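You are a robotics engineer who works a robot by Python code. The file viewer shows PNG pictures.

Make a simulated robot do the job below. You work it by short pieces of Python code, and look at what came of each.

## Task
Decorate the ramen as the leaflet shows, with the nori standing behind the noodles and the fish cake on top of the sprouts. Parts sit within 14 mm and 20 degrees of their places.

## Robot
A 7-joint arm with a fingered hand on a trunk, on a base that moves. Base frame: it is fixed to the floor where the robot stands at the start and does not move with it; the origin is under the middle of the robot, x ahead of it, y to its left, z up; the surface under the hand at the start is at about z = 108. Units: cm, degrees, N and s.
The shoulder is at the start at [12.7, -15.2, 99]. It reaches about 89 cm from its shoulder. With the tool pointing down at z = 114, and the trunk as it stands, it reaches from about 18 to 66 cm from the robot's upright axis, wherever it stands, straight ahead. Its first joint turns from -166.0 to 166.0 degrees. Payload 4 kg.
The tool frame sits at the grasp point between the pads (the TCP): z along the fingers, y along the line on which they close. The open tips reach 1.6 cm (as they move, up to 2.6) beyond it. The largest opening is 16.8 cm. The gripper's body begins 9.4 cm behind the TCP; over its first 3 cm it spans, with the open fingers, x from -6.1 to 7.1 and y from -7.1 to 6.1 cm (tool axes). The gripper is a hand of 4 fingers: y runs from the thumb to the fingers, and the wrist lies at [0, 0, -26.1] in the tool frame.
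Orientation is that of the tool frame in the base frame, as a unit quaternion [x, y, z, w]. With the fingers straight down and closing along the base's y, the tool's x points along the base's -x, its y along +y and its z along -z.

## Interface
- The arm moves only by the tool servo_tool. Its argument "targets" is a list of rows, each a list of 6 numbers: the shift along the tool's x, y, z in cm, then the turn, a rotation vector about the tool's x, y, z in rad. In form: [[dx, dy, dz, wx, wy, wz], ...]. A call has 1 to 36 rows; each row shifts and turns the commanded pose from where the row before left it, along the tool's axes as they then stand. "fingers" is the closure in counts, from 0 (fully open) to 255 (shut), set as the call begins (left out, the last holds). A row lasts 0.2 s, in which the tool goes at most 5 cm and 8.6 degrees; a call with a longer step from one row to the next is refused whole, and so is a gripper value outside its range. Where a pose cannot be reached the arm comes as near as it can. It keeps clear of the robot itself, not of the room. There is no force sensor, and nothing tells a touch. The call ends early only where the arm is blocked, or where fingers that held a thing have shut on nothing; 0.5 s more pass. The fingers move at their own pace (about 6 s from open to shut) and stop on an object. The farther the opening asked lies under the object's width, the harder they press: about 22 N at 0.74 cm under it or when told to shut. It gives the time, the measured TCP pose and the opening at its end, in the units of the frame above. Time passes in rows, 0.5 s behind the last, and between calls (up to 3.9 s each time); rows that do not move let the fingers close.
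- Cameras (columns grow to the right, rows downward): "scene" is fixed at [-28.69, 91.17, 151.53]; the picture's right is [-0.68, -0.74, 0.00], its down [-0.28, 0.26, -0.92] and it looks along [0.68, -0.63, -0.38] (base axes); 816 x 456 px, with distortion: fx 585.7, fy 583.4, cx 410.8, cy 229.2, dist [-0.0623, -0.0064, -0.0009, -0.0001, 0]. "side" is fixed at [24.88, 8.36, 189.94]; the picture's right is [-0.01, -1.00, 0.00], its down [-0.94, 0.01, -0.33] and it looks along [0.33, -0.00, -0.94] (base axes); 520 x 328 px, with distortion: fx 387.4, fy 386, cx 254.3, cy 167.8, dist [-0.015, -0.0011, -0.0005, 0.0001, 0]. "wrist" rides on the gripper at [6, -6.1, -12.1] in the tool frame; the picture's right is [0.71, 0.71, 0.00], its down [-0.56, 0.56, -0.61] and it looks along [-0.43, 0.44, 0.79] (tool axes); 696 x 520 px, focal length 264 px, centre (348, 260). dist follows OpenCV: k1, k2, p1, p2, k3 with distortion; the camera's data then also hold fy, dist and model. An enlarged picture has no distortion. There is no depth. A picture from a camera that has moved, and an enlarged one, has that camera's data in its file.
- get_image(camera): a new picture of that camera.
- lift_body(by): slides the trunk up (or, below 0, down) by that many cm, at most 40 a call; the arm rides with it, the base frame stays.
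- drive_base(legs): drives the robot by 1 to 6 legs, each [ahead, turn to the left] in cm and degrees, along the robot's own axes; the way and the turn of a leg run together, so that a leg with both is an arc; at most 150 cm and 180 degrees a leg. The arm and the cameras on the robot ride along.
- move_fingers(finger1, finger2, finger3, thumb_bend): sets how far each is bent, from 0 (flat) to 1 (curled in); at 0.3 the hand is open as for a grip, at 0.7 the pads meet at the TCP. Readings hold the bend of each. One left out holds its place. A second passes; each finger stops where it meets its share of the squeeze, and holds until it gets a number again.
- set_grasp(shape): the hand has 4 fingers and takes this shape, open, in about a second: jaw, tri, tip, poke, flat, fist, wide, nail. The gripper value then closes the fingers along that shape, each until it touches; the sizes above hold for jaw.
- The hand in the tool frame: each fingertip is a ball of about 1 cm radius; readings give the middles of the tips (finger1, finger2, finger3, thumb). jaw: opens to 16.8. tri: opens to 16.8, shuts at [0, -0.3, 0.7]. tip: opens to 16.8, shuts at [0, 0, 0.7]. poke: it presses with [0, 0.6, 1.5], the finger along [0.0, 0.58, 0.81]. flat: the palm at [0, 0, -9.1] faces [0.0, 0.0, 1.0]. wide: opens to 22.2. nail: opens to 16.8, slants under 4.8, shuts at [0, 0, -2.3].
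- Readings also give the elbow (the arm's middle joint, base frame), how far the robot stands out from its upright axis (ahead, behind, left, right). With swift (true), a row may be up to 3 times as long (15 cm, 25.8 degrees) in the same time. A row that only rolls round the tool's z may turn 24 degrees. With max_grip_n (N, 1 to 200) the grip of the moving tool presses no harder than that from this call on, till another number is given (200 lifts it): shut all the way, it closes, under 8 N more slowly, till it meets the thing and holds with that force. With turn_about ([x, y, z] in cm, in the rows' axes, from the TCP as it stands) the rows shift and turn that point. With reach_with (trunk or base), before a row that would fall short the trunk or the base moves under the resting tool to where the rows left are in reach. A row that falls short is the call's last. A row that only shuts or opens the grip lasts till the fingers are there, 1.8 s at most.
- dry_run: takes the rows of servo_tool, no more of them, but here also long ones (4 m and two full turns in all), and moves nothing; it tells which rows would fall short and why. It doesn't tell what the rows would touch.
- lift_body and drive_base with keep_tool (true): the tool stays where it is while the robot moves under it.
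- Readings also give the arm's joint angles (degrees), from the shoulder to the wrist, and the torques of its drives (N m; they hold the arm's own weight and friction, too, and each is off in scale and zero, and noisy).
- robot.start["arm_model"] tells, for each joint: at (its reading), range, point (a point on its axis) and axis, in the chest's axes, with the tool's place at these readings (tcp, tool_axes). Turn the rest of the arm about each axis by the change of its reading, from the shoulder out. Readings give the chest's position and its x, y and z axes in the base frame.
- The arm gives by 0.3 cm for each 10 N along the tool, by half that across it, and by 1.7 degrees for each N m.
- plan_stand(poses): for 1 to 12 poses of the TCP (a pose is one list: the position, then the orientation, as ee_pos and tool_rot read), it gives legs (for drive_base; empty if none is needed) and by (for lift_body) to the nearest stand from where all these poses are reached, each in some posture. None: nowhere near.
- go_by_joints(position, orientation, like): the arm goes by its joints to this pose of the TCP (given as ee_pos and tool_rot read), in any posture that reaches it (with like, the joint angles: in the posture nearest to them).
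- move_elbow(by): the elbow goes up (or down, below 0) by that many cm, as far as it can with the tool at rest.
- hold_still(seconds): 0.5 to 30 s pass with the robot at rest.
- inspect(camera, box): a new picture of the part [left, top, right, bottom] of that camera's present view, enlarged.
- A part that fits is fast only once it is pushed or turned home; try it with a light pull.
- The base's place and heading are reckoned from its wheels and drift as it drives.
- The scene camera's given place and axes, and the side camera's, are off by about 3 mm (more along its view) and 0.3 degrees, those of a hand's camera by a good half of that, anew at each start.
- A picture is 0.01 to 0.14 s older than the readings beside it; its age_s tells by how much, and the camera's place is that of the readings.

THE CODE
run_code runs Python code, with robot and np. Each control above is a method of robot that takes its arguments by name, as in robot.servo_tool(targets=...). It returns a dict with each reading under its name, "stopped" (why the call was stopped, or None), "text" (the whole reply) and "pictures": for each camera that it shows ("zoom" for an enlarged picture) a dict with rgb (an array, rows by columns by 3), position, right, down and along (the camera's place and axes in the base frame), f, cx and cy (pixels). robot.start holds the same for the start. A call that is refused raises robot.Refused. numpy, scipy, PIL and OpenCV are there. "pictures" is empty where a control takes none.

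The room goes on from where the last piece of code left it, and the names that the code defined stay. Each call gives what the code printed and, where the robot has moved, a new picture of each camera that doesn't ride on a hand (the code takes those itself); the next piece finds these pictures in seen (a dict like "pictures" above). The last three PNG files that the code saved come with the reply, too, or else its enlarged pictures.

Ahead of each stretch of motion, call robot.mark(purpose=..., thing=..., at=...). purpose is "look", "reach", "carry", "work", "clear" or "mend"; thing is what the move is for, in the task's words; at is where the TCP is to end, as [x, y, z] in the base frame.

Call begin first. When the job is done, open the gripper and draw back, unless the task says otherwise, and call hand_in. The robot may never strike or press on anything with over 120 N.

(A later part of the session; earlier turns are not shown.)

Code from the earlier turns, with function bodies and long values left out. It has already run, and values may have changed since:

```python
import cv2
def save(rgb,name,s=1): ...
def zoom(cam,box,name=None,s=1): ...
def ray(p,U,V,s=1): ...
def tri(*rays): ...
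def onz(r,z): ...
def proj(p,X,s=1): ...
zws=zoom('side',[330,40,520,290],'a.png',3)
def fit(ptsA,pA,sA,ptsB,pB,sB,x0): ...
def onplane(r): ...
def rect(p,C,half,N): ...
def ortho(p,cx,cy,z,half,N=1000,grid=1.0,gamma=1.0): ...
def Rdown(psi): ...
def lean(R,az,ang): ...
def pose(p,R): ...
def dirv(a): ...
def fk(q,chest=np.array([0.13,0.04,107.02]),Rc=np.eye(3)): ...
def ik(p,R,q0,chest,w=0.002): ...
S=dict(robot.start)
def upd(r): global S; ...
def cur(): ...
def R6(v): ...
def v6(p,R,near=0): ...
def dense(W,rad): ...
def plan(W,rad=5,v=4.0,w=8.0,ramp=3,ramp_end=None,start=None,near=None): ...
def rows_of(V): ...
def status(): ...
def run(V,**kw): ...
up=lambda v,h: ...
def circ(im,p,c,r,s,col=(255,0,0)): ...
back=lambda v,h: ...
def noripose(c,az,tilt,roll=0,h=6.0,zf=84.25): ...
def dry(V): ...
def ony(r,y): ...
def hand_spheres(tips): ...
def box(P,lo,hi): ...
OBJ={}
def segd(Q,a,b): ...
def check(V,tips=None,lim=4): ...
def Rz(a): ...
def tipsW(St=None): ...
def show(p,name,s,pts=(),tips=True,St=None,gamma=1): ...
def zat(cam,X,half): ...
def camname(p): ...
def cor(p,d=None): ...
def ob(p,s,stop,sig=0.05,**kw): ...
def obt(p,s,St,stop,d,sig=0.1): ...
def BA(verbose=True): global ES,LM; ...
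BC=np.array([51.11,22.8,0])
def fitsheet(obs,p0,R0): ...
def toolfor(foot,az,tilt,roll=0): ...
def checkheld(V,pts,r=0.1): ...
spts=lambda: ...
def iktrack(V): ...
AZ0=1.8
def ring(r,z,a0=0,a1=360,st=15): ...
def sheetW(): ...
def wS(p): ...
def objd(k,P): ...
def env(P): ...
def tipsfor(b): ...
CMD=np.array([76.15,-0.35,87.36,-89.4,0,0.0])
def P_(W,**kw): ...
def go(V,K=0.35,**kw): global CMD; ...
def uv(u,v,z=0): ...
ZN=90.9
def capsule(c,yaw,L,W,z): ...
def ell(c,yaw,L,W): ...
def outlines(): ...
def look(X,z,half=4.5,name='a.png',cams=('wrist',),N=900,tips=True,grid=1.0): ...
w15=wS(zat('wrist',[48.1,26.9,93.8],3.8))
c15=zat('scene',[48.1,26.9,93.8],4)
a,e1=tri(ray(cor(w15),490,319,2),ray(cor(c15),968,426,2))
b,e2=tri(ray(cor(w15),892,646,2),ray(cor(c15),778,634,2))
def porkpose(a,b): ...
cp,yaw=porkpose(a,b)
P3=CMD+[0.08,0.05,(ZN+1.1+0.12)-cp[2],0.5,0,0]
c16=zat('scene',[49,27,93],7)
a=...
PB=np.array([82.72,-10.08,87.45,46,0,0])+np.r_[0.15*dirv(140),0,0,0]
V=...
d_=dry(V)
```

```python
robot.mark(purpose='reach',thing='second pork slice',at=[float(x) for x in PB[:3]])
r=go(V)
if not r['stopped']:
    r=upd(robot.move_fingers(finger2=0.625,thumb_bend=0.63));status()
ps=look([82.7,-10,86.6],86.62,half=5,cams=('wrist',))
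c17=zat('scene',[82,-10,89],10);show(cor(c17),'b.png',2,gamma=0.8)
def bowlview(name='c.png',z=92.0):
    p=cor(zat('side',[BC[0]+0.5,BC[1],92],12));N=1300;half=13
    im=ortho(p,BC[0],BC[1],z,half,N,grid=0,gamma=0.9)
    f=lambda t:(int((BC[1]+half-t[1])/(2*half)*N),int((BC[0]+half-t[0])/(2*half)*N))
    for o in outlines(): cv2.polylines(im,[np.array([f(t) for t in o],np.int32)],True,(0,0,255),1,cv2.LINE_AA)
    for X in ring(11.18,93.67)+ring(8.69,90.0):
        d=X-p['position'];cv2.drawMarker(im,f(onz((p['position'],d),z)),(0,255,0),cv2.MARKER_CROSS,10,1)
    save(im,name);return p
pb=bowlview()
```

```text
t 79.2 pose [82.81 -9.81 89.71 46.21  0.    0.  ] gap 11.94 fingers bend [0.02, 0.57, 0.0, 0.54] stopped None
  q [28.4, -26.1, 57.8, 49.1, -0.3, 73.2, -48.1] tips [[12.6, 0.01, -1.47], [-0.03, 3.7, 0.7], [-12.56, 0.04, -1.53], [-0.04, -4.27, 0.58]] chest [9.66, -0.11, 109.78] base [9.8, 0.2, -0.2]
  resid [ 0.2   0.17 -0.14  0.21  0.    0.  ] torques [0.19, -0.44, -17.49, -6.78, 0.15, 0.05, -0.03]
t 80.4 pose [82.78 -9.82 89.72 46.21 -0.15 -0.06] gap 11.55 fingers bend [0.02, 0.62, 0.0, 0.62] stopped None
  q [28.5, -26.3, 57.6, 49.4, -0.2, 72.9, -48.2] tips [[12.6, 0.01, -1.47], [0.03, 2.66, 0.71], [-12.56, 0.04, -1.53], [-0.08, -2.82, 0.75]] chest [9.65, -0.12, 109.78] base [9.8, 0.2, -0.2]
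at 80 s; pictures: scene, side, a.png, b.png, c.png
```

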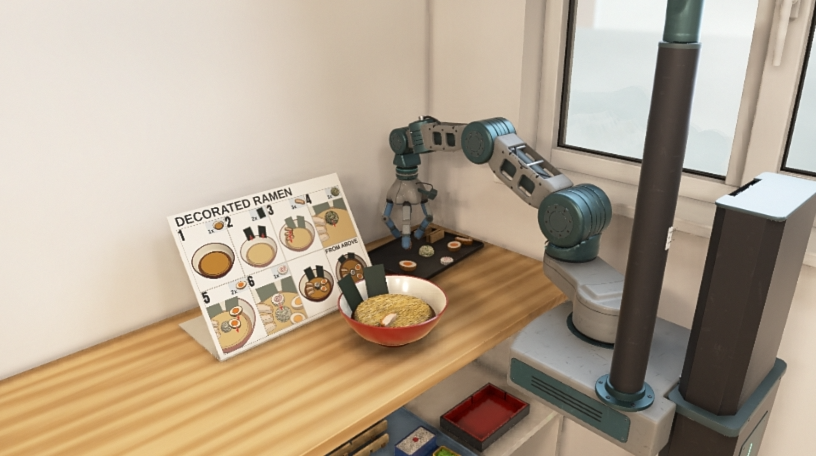

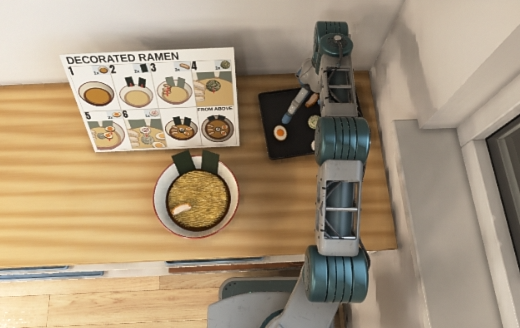

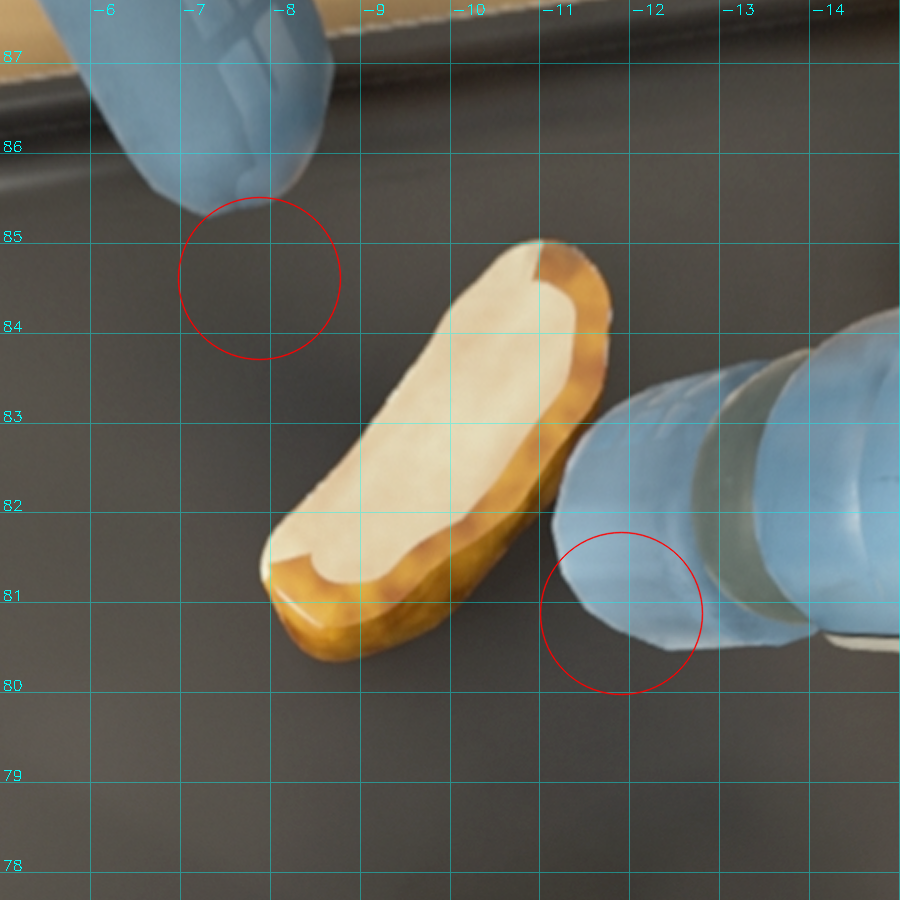

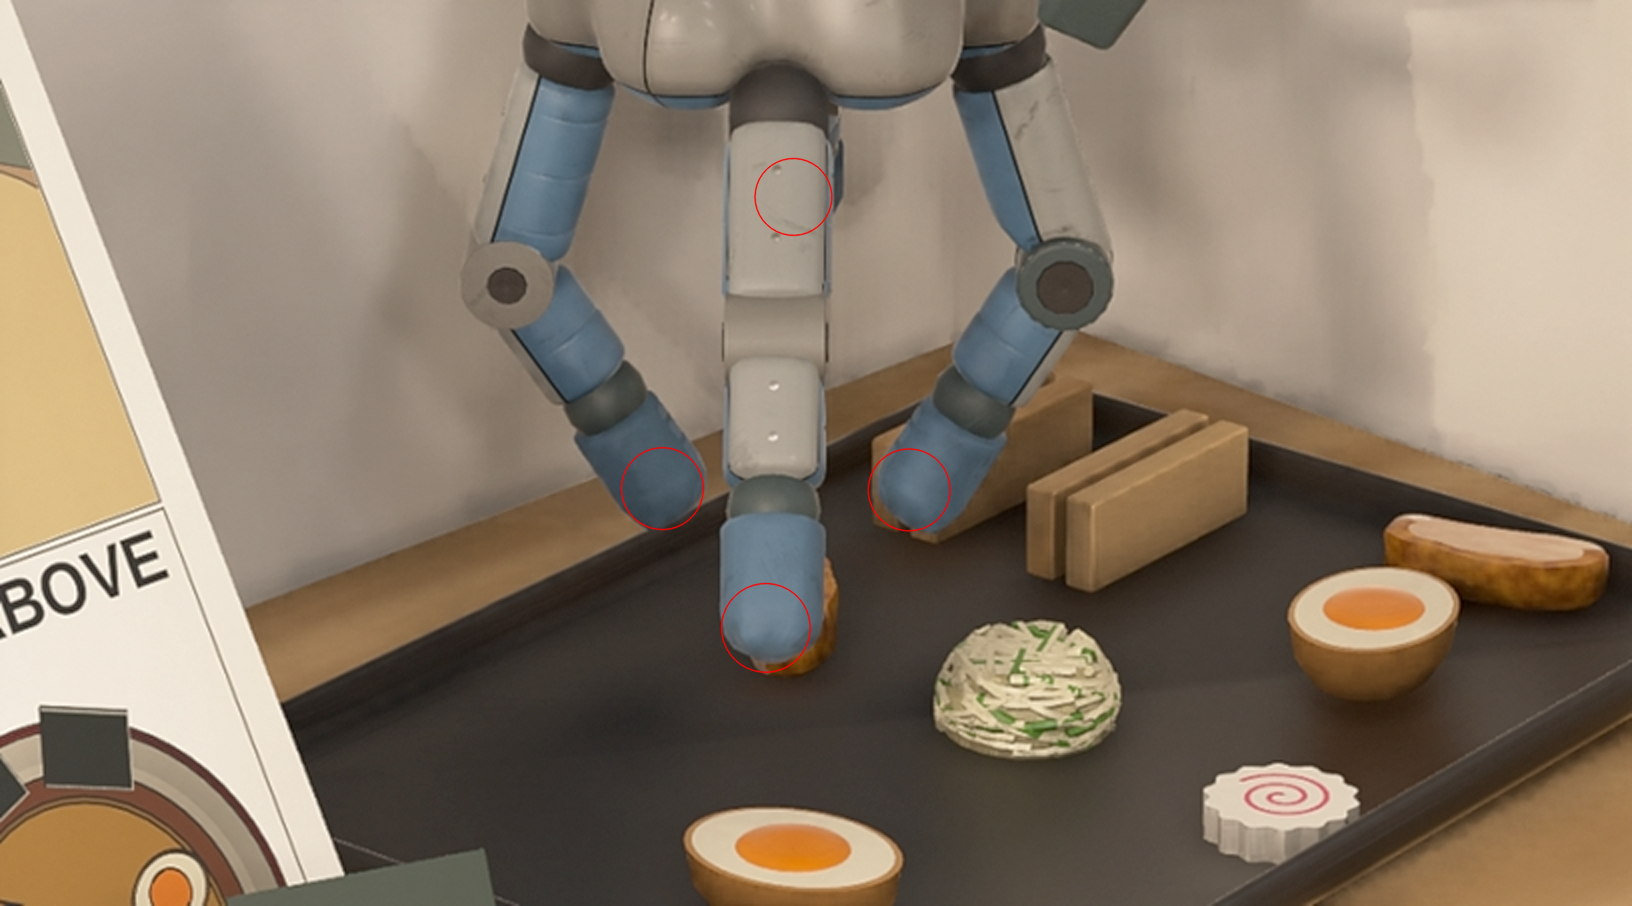

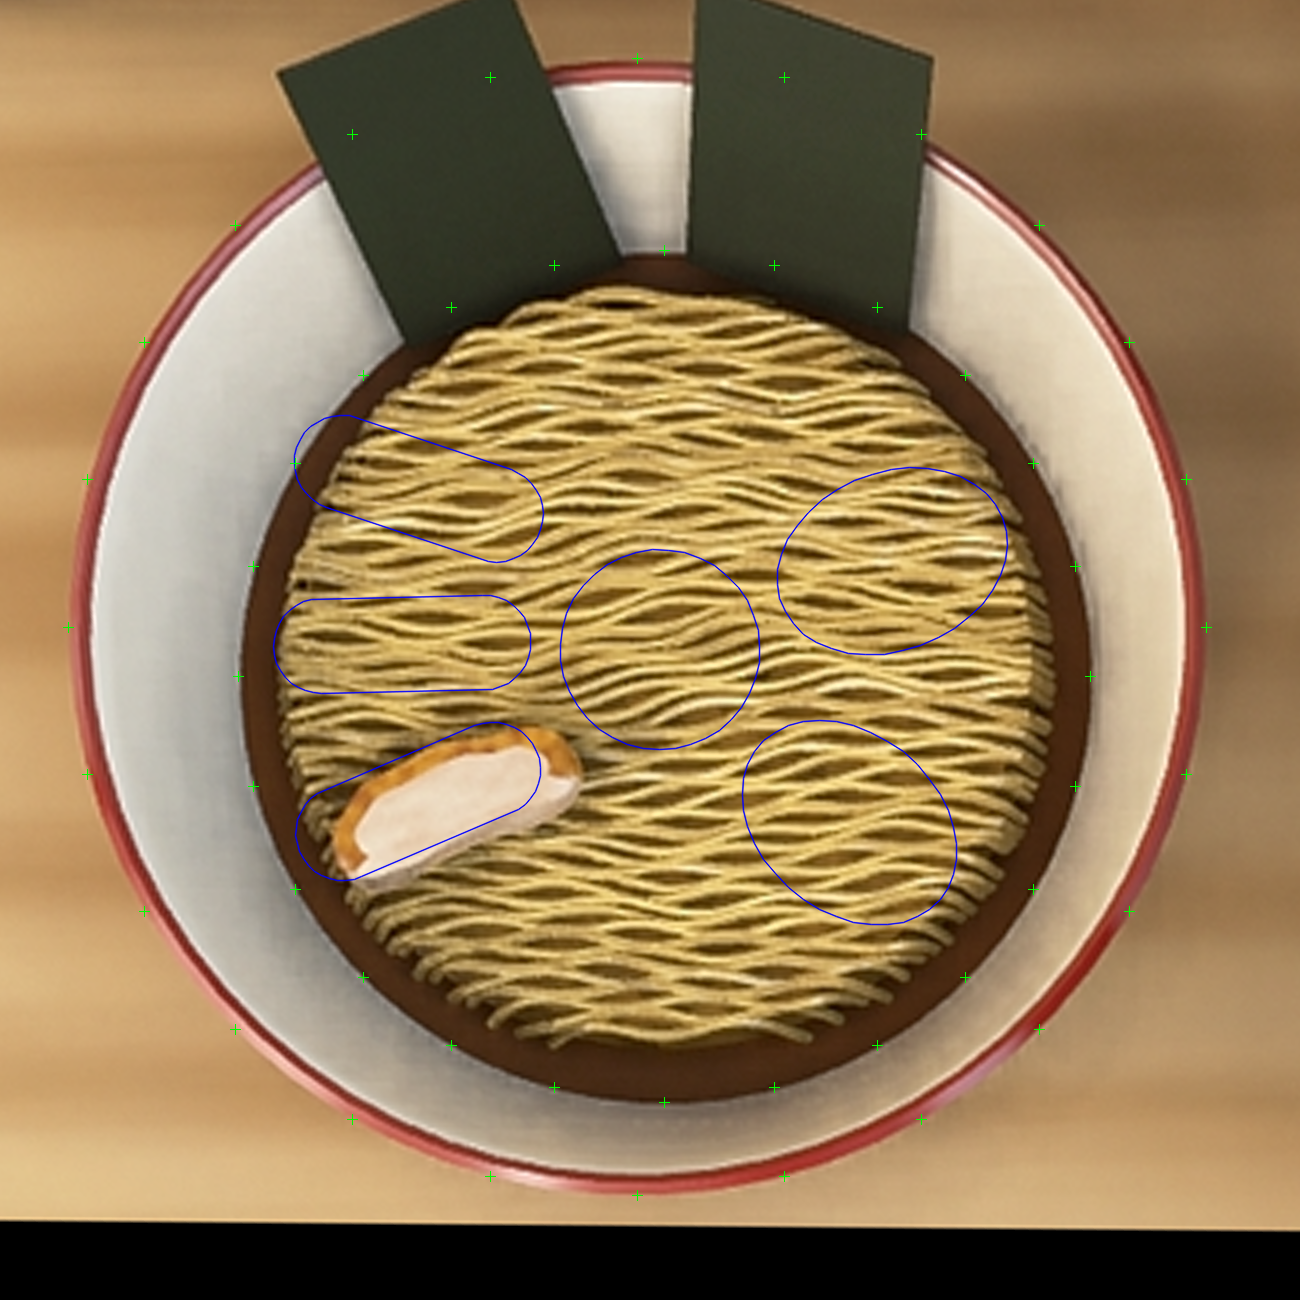

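```python
T=CMD+[-0.12,-0.15,0,1.5,0,0];T[2]=87.45
V=P_([T],v=0.9,ramp=2);check(V);r=go(V)
r=upd(robot.move_fingers(finger2=0.68,thumb_bend=0.672));status();print(S['joint torques'])
ps=look([82.7,-10,86.6],86.62,half=5,cams=('wrist',))
c17=zat('scene',[82,-10,87],6);show(cor(c17),'b.png',2,gamma=0.8)
```

```text
clear: {'back': (0.88, 5, 22), 'table': (0.18, 5, 33), 'holdN': (2.18, 5, 36), 'pB': (0.64, 5, 11), 'eL': (0.71, 5, 0), 'spr': (2.46, 5, 34)} rows 5
t 81.7 pose [82.56 -9.99 87.55 47.44  0.    0.  ] gap 11.47 fingers bend [0.02, 0.62, 0.0, 0.63] stopped None
  q [29.2, -27.1, 59.2, 51.1, -0.1, 69.7, -49.4] tips [[12.6, 0.01, -1.47], [0.03, 2.66, 0.71], [-12.56, 0.04, -1.53], [0.0, -2.38, 0.6]] chest [9.65, -0.12, 109.78] base [9.8, 0.2, -0.2]
  resid [ 0.    0.08  0.1  -0.13  0.    0.  ] torques [0.27, -0.51, -17.85, -6.65, 0.16, 0.0, 0.04]
t 83.0 pose [82.57 -9.99 87.59 47.44 -0.15 -0.07] gap 11.35 fingers bend [0.02, 0.64, 0.0, 0.67] stopped None
  q [29.2, -27.1, 59.2, 51.1, -0.1, 69.7, -49.3] tips [[12.6, 0.01, -1.47], [0.02, 2.11, 0.74], [-12.56, 0.04, -1.53], [-0.03, -1.62, 0.69]] chest [9.65, -0.12, 109.78] base [9.8, 0.2, -0.2]
[-0.32, -0.07, -17.43, -6.9, 0.06, 0.09, 0.0]
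at 83 s; pictures: scene, side, a.png, b.png
```

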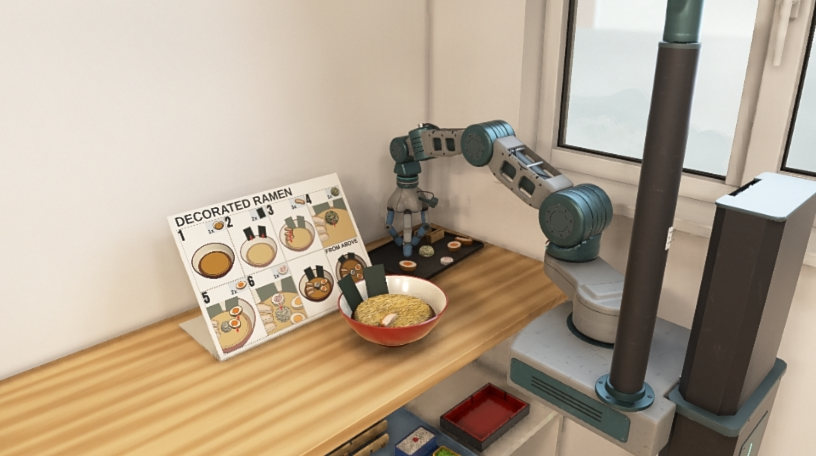

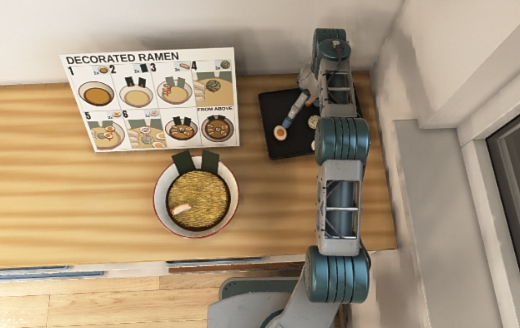

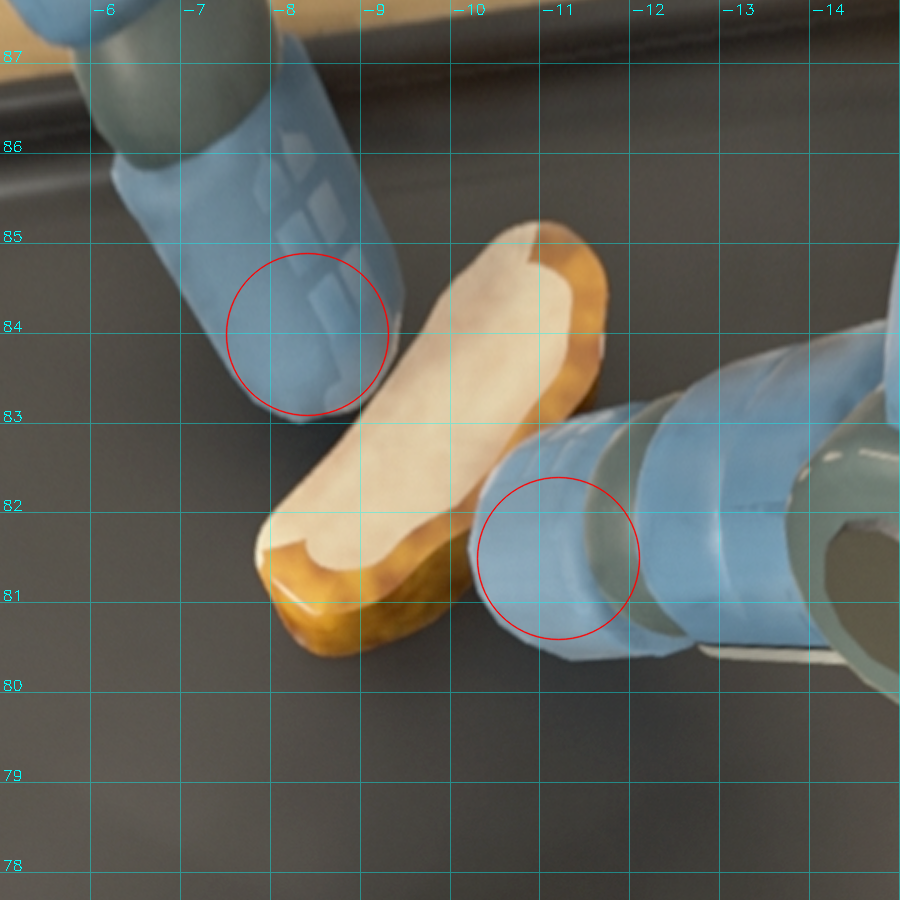

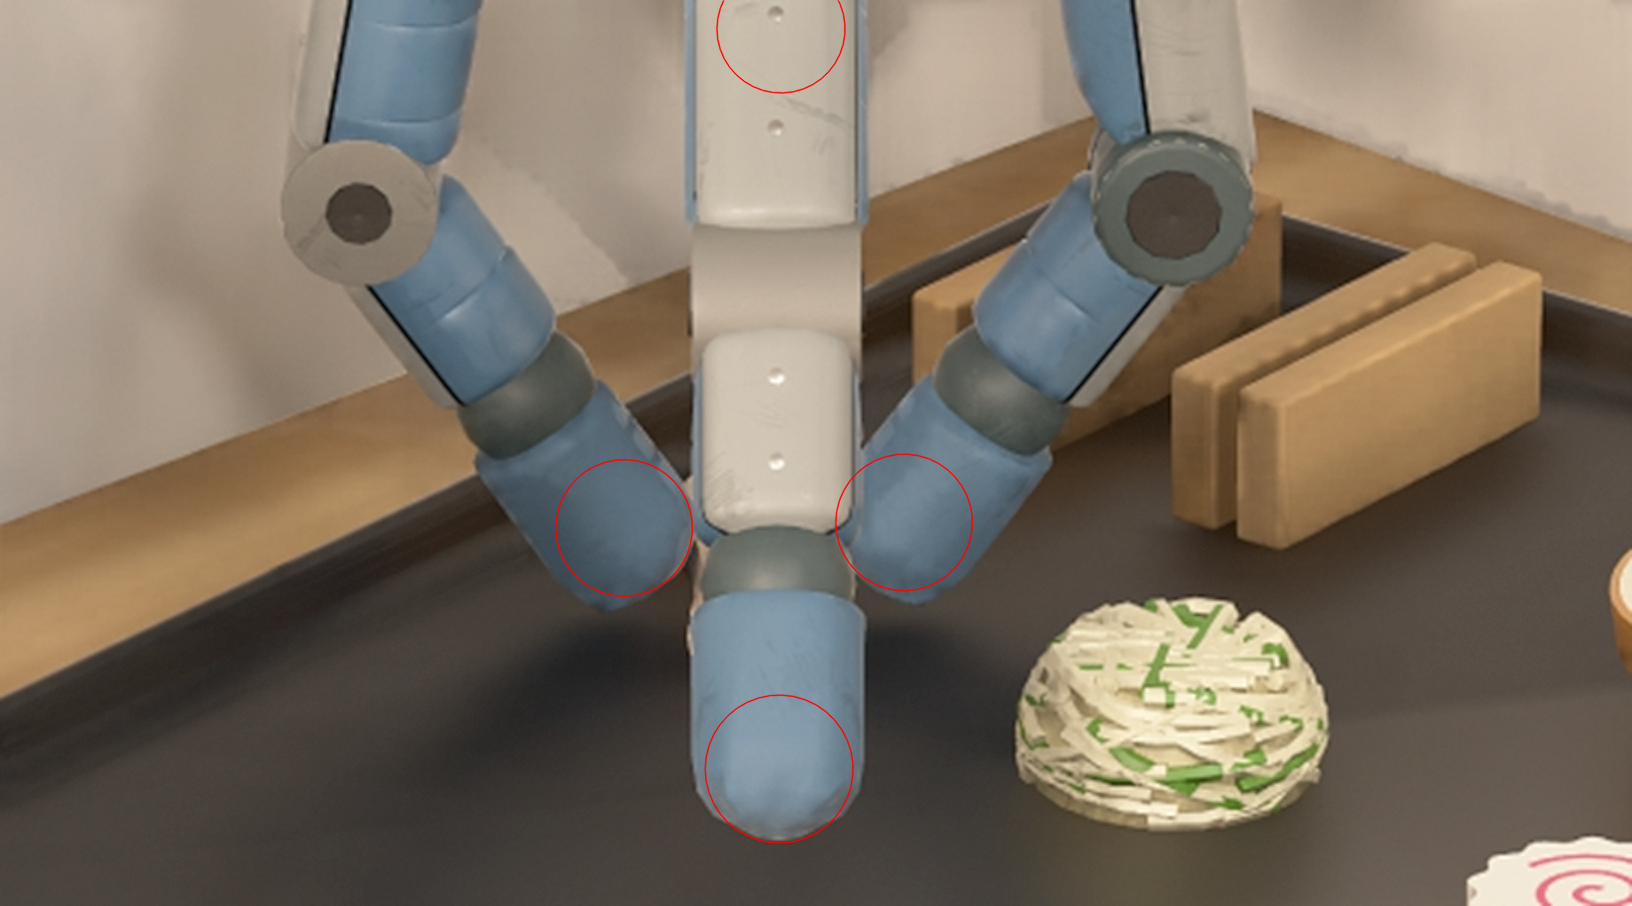

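```python
r=go(np.array([CMD]+[CMD+[0,0,-0.13,0,0,0]]*4))
ps=look([82.7,-10,86.6],86.62,half=5,cams=('wrist',))
```

```text
t 84.3 pose [ 82.6  -10.02  87.57  47.44  -0.26  -0.02] gap 11.36 fingers bend [0.02, 0.65, 0.0, 0.67] stopped None
  q [29.2, -27.0, 59.2, 51.1, -0.2, 69.5, -49.4] tips [[12.6, 0.01, -1.47], [0.02, 1.76, 0.88], [-12.56, 0.04, -1.53], [-0.03, -1.62, 0.69]] chest [9.63, -0.11, 109.78] base [9.8, 0.2, -0.2]
  resid [ 0.04  0.02  0.21 -0.09 -0.26 -0.02] torques [0.17, 0.12, -15.78, -5.68, 0.07, 0.46, 0.0]
at 84 s; pictures: scene, side, a.png
```

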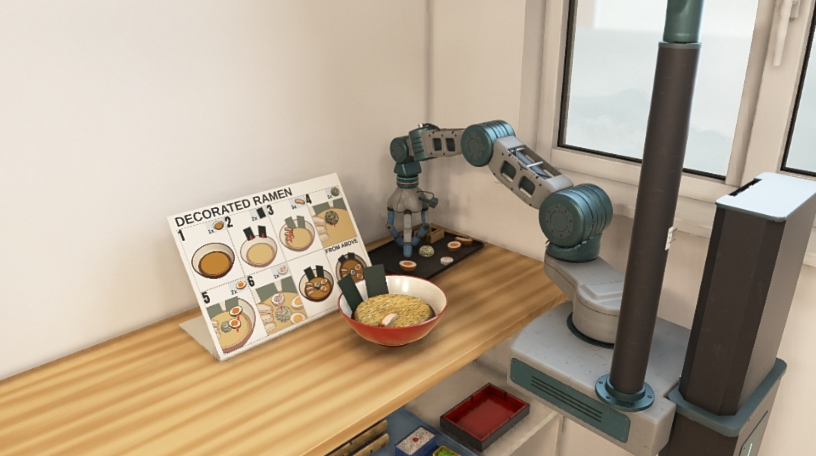

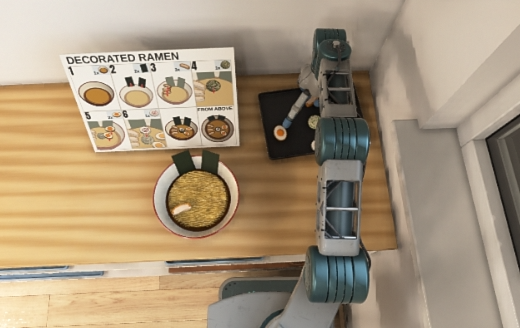

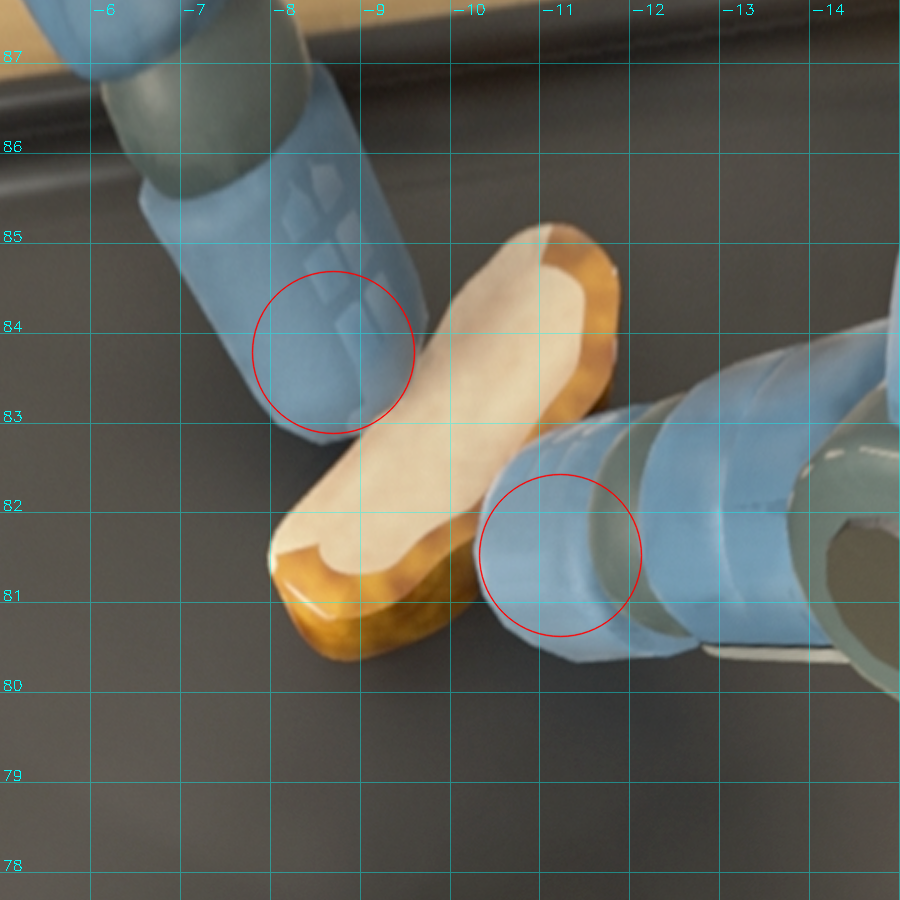

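```python
CMD[2]=87.38
robot.mark(purpose='carry',thing='second pork slice',at=[float(x) for x in uv(-4.52,3.37,93.0)])
V=P_([CMD+[-0.3,0,2.7,0,0,0]],v=0.9,ramp=4,ramp_end=1.5);r=go(V)
zt=S['ee_pos'][2]-0.9
ps=look([82.4,-10,zt],zt,half=5,cams=('wrist',))
c17=zat('scene',[82,-10,88],6);show(cor(c17),'b.png',2,gamma=0.8)
```

```text
t 85.8 pose [ 82.44 -10.06  90.08  47.91  -0.04  -0.11] gap 11.33 fingers bend [0.02, 0.68, 0.0, 0.67] stopped None
  q [31.0, -29.3, 57.4, 49.5, -0.2, 73.0, -49.4] tips [[12.6, 0.01, -1.47], [-0.02, 1.39, 0.69], [-12.56, 0.04, -1.53], [0.01, -1.45, 0.68]] chest [9.7, 0.02, 110.0] base [9.8, 0.2, -0.2]
  resid [ 0.17 -0.02  0.    0.41  0.05 -0.1 ] torques [-0.86, 0.04, -16.98, -7.15, -0.02, 0.16, -0.02]
at 86 s; pictures: scene, side, a.png, b.png
```

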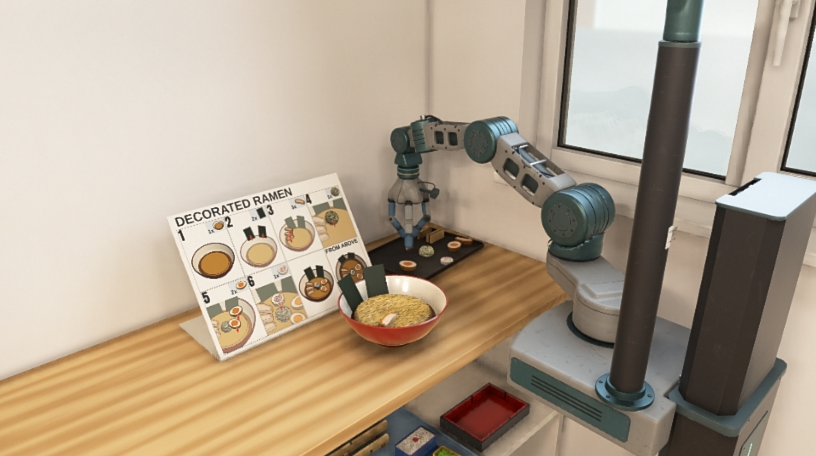

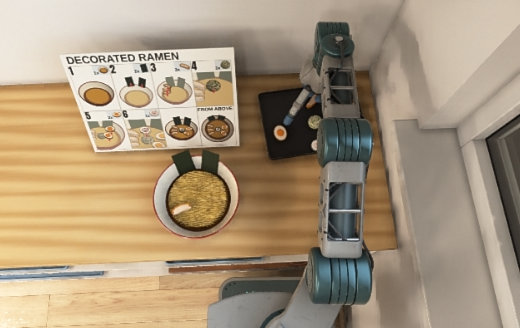

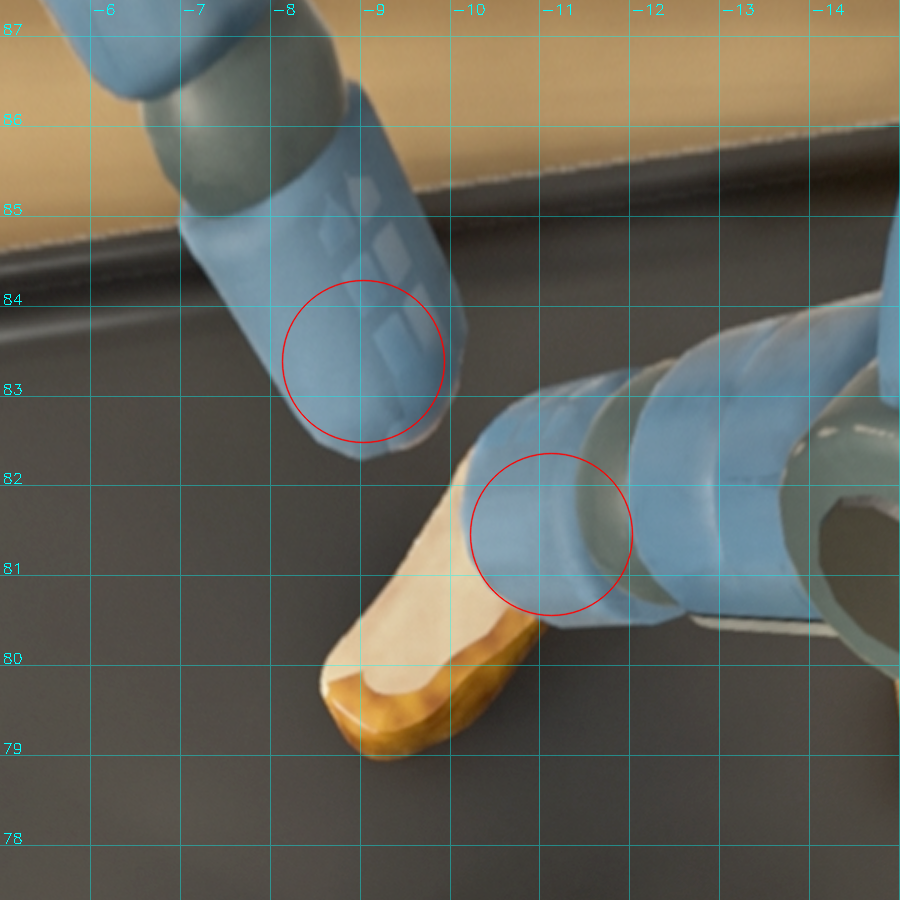

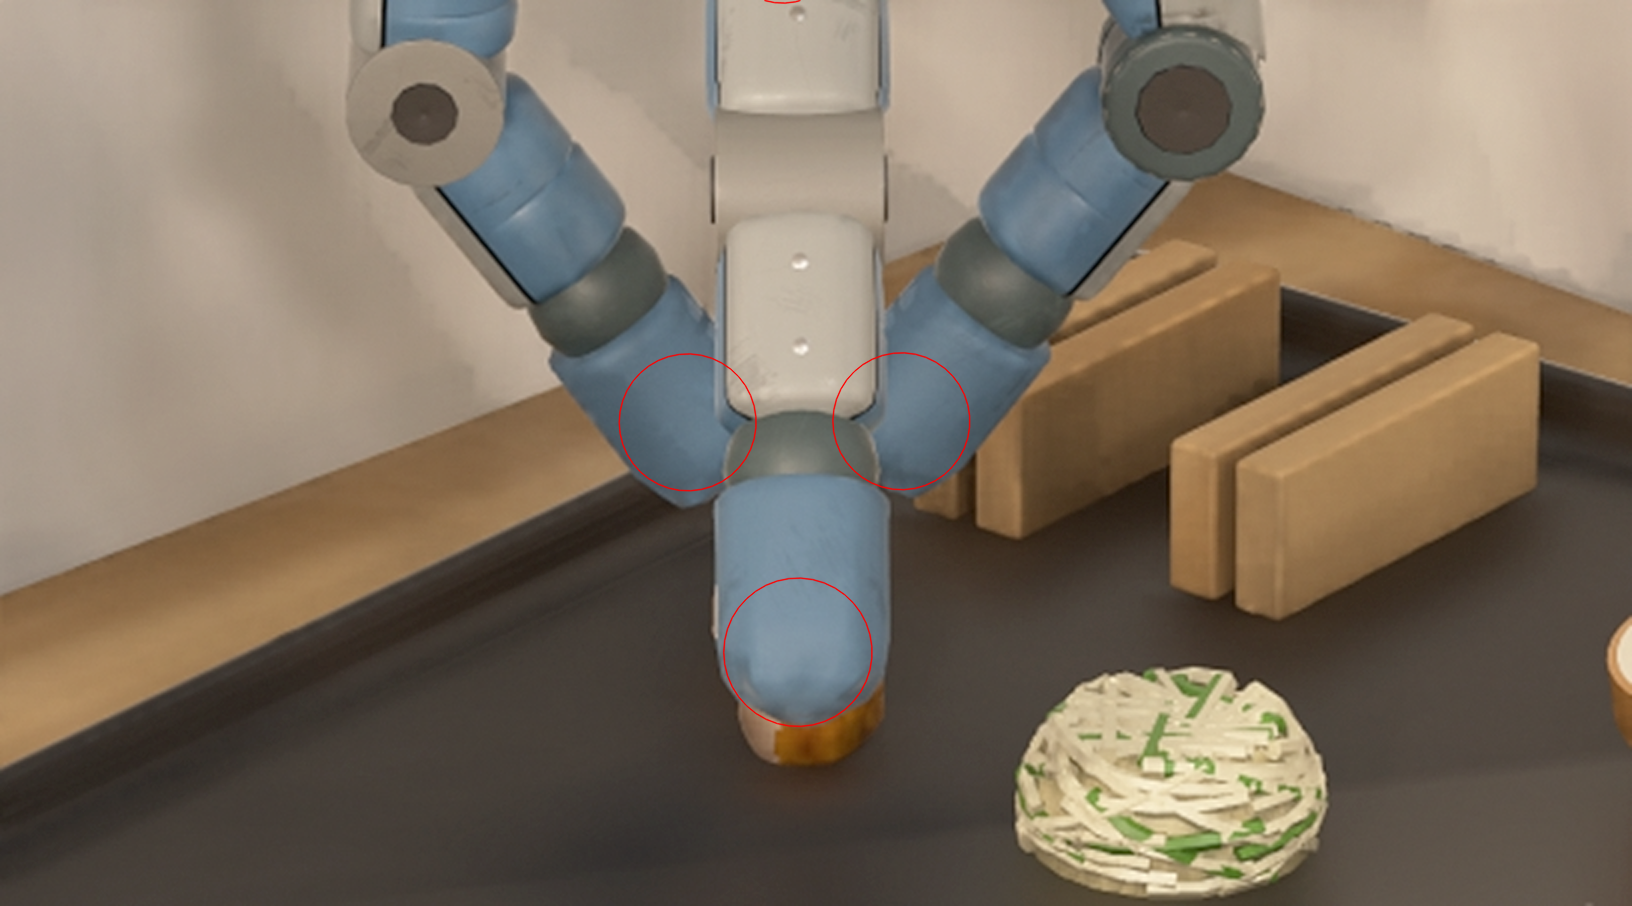

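```python
robot.mark(purpose='mend',thing='second pork slice',at=[82.75,-10.05,87.35])
V=P_([[82.7,-10.05,88.6,49,0,0]],v=0.6,ramp=3,ramp_end=1.5);r=go(V,fingers=211,max_grip_n=10)
ps=look([82.7,-10,86.6],86.62,half=5,cams=('wrist',))
check(CMD*[1,1,0,1,1,1]+[0,0,87.35,0,0,0])
```

```text
t 87.3 pose [ 82.78 -10.04  88.59  49.04  -0.11   0.04] gap 2.81 tip bend [0.05, 0.63, 0.05, 0.63] stopped None
  q [30.5, -28.7, 59.4, 48.8, -0.2, 71.8, -50.6] tips [[12.4, -0.01, -1.32], [0.02, 2.43, 0.75], [-12.38, 0.02, -1.26], [0.01, -2.43, 0.67]] chest [9.7, 0.03, 110.01] base [9.8, 0.2, -0.2]
  resid [ 0.08  0.01 -0.01  0.04 -0.11  0.04] torques [-0.63, 0.18, -17.16, -7.02, 0.1, 0.17, 0.01]
clear: {'back': (0.64, 0, 22), 'table': (0.08, 0, 11), 'holdN': (2.3, 0, 36), 'holdF': (3.94, 0, 34), 'pB': (0.48, 0, 33), 'eL': (0.62, 0, 0), 'spr': (2.59, 0, 35)} rows 0
at 87 s; pictures: scene, side, a.png
```

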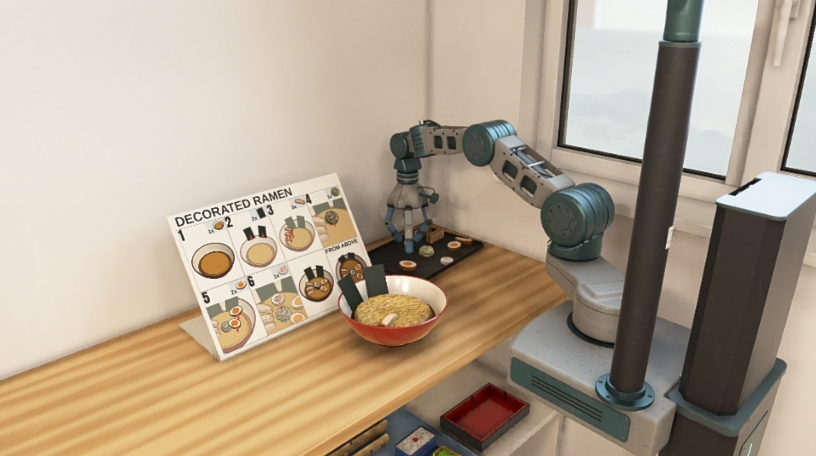

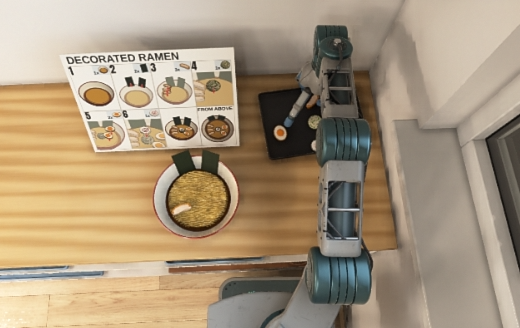

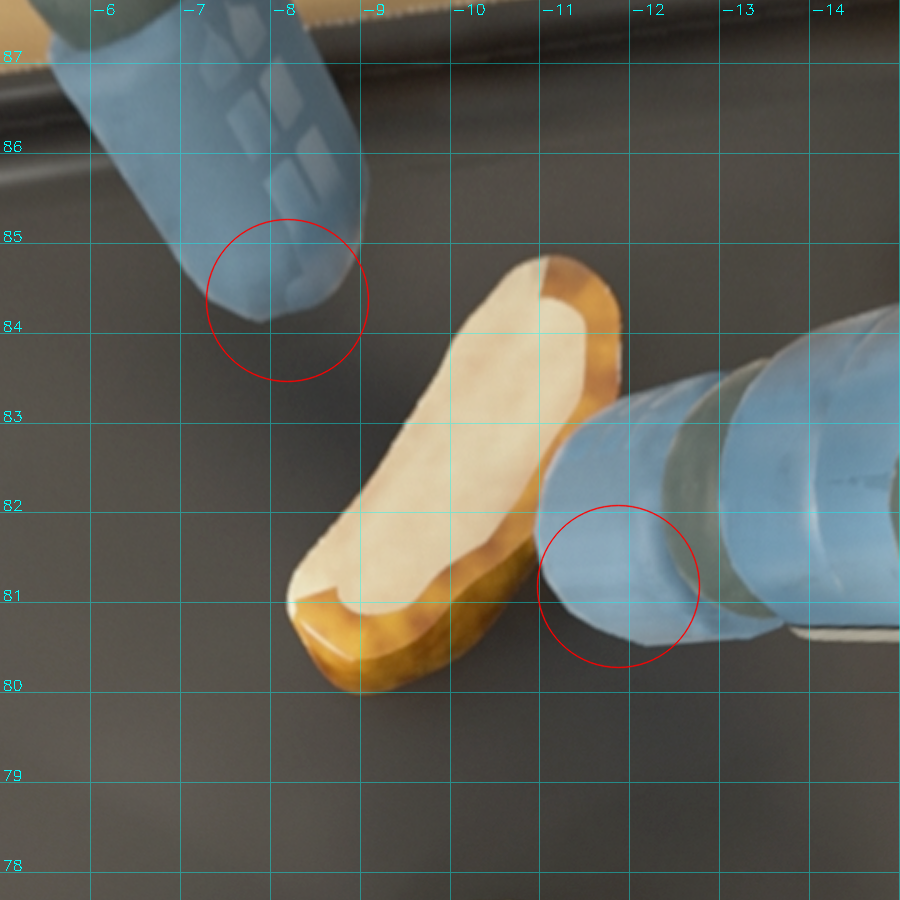

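```python
T=CMD+[-0.3,-0.2,0,2.5,0,0];T[2]=87.36
V=P_([T],v=0.6,ramp=2);check(V);r=go(V)
c18=zat('scene',[82,-10,87],5);show(cor(c18),'b.png',2,gamma=0.7)
r=go(np.array([CMD]*3),K=0.1,fingers=255,max_grip_n=10)
ps=look([82.7,-10,86.6],86.62,half=5,cams=('wrist',))
c18=zat('scene',[82,-10,87],5);show(cor(c18),'c.png',2,gamma=0.7)
```

```text
clear: {'back': (0.58, 4, 22), 'table': (0.09, 4, 11), 'holdN': (2.04, 4, 36), 'holdF': (3.9, 4, 34), 'pB': (0.19, 4, 11), 'eL': (0.79, 4, 0), 'spr': (2.62, 4, 34)} rows 4
t 88.4 pose [ 82.41 -10.11  87.3   51.36   0.07  -0.15] gap 2.82 tip bend [0.05, 0.63, 0.05, 0.63] stopped None
  q [31.5, -29.8, 59.9, 50.4, -0.2, 69.7, -52.8] tips [[12.4, -0.01, -1.32], [0.02, 2.43, 0.75], [-12.38, 0.02, -1.26], [0.01, -2.43, 0.67]] chest [9.7, 0.02, 110.0] base [9.8, 0.2, -0.2]
  resid [-0.02  0.14 -0.06 -0.16  0.11 -0.16] torques [0.21, -0.56, -17.79, -6.57, -0.01, 0.0, 0.01]
t 90.2 pose [ 82.4  -10.15  87.33  51.83   0.     0.  ] gap 1.53 tip bend [0.19, 0.67, 0.2, 0.66] stopped None
  q [31.5, -29.8, 59.8, 50.4, -0.2, 69.7, -53.3] tips [[10.86, 0.05, -0.01], [0.04, 1.59, 0.62], [-10.68, 0.02, -0.01], [0.0, -1.54, 0.64]] chest [9.7, 0.02, 110.0] base [9.8, 0.2, -0.2]
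  resid [-0.02  0.05 -0.01  0.37 -0.    0.04] torques [-0.4, -0.05, -17.48, -6.98, 0.06, 0.1, 0.01]
at 90 s; pictures: scene, side, b.png, a.png, c.png
```

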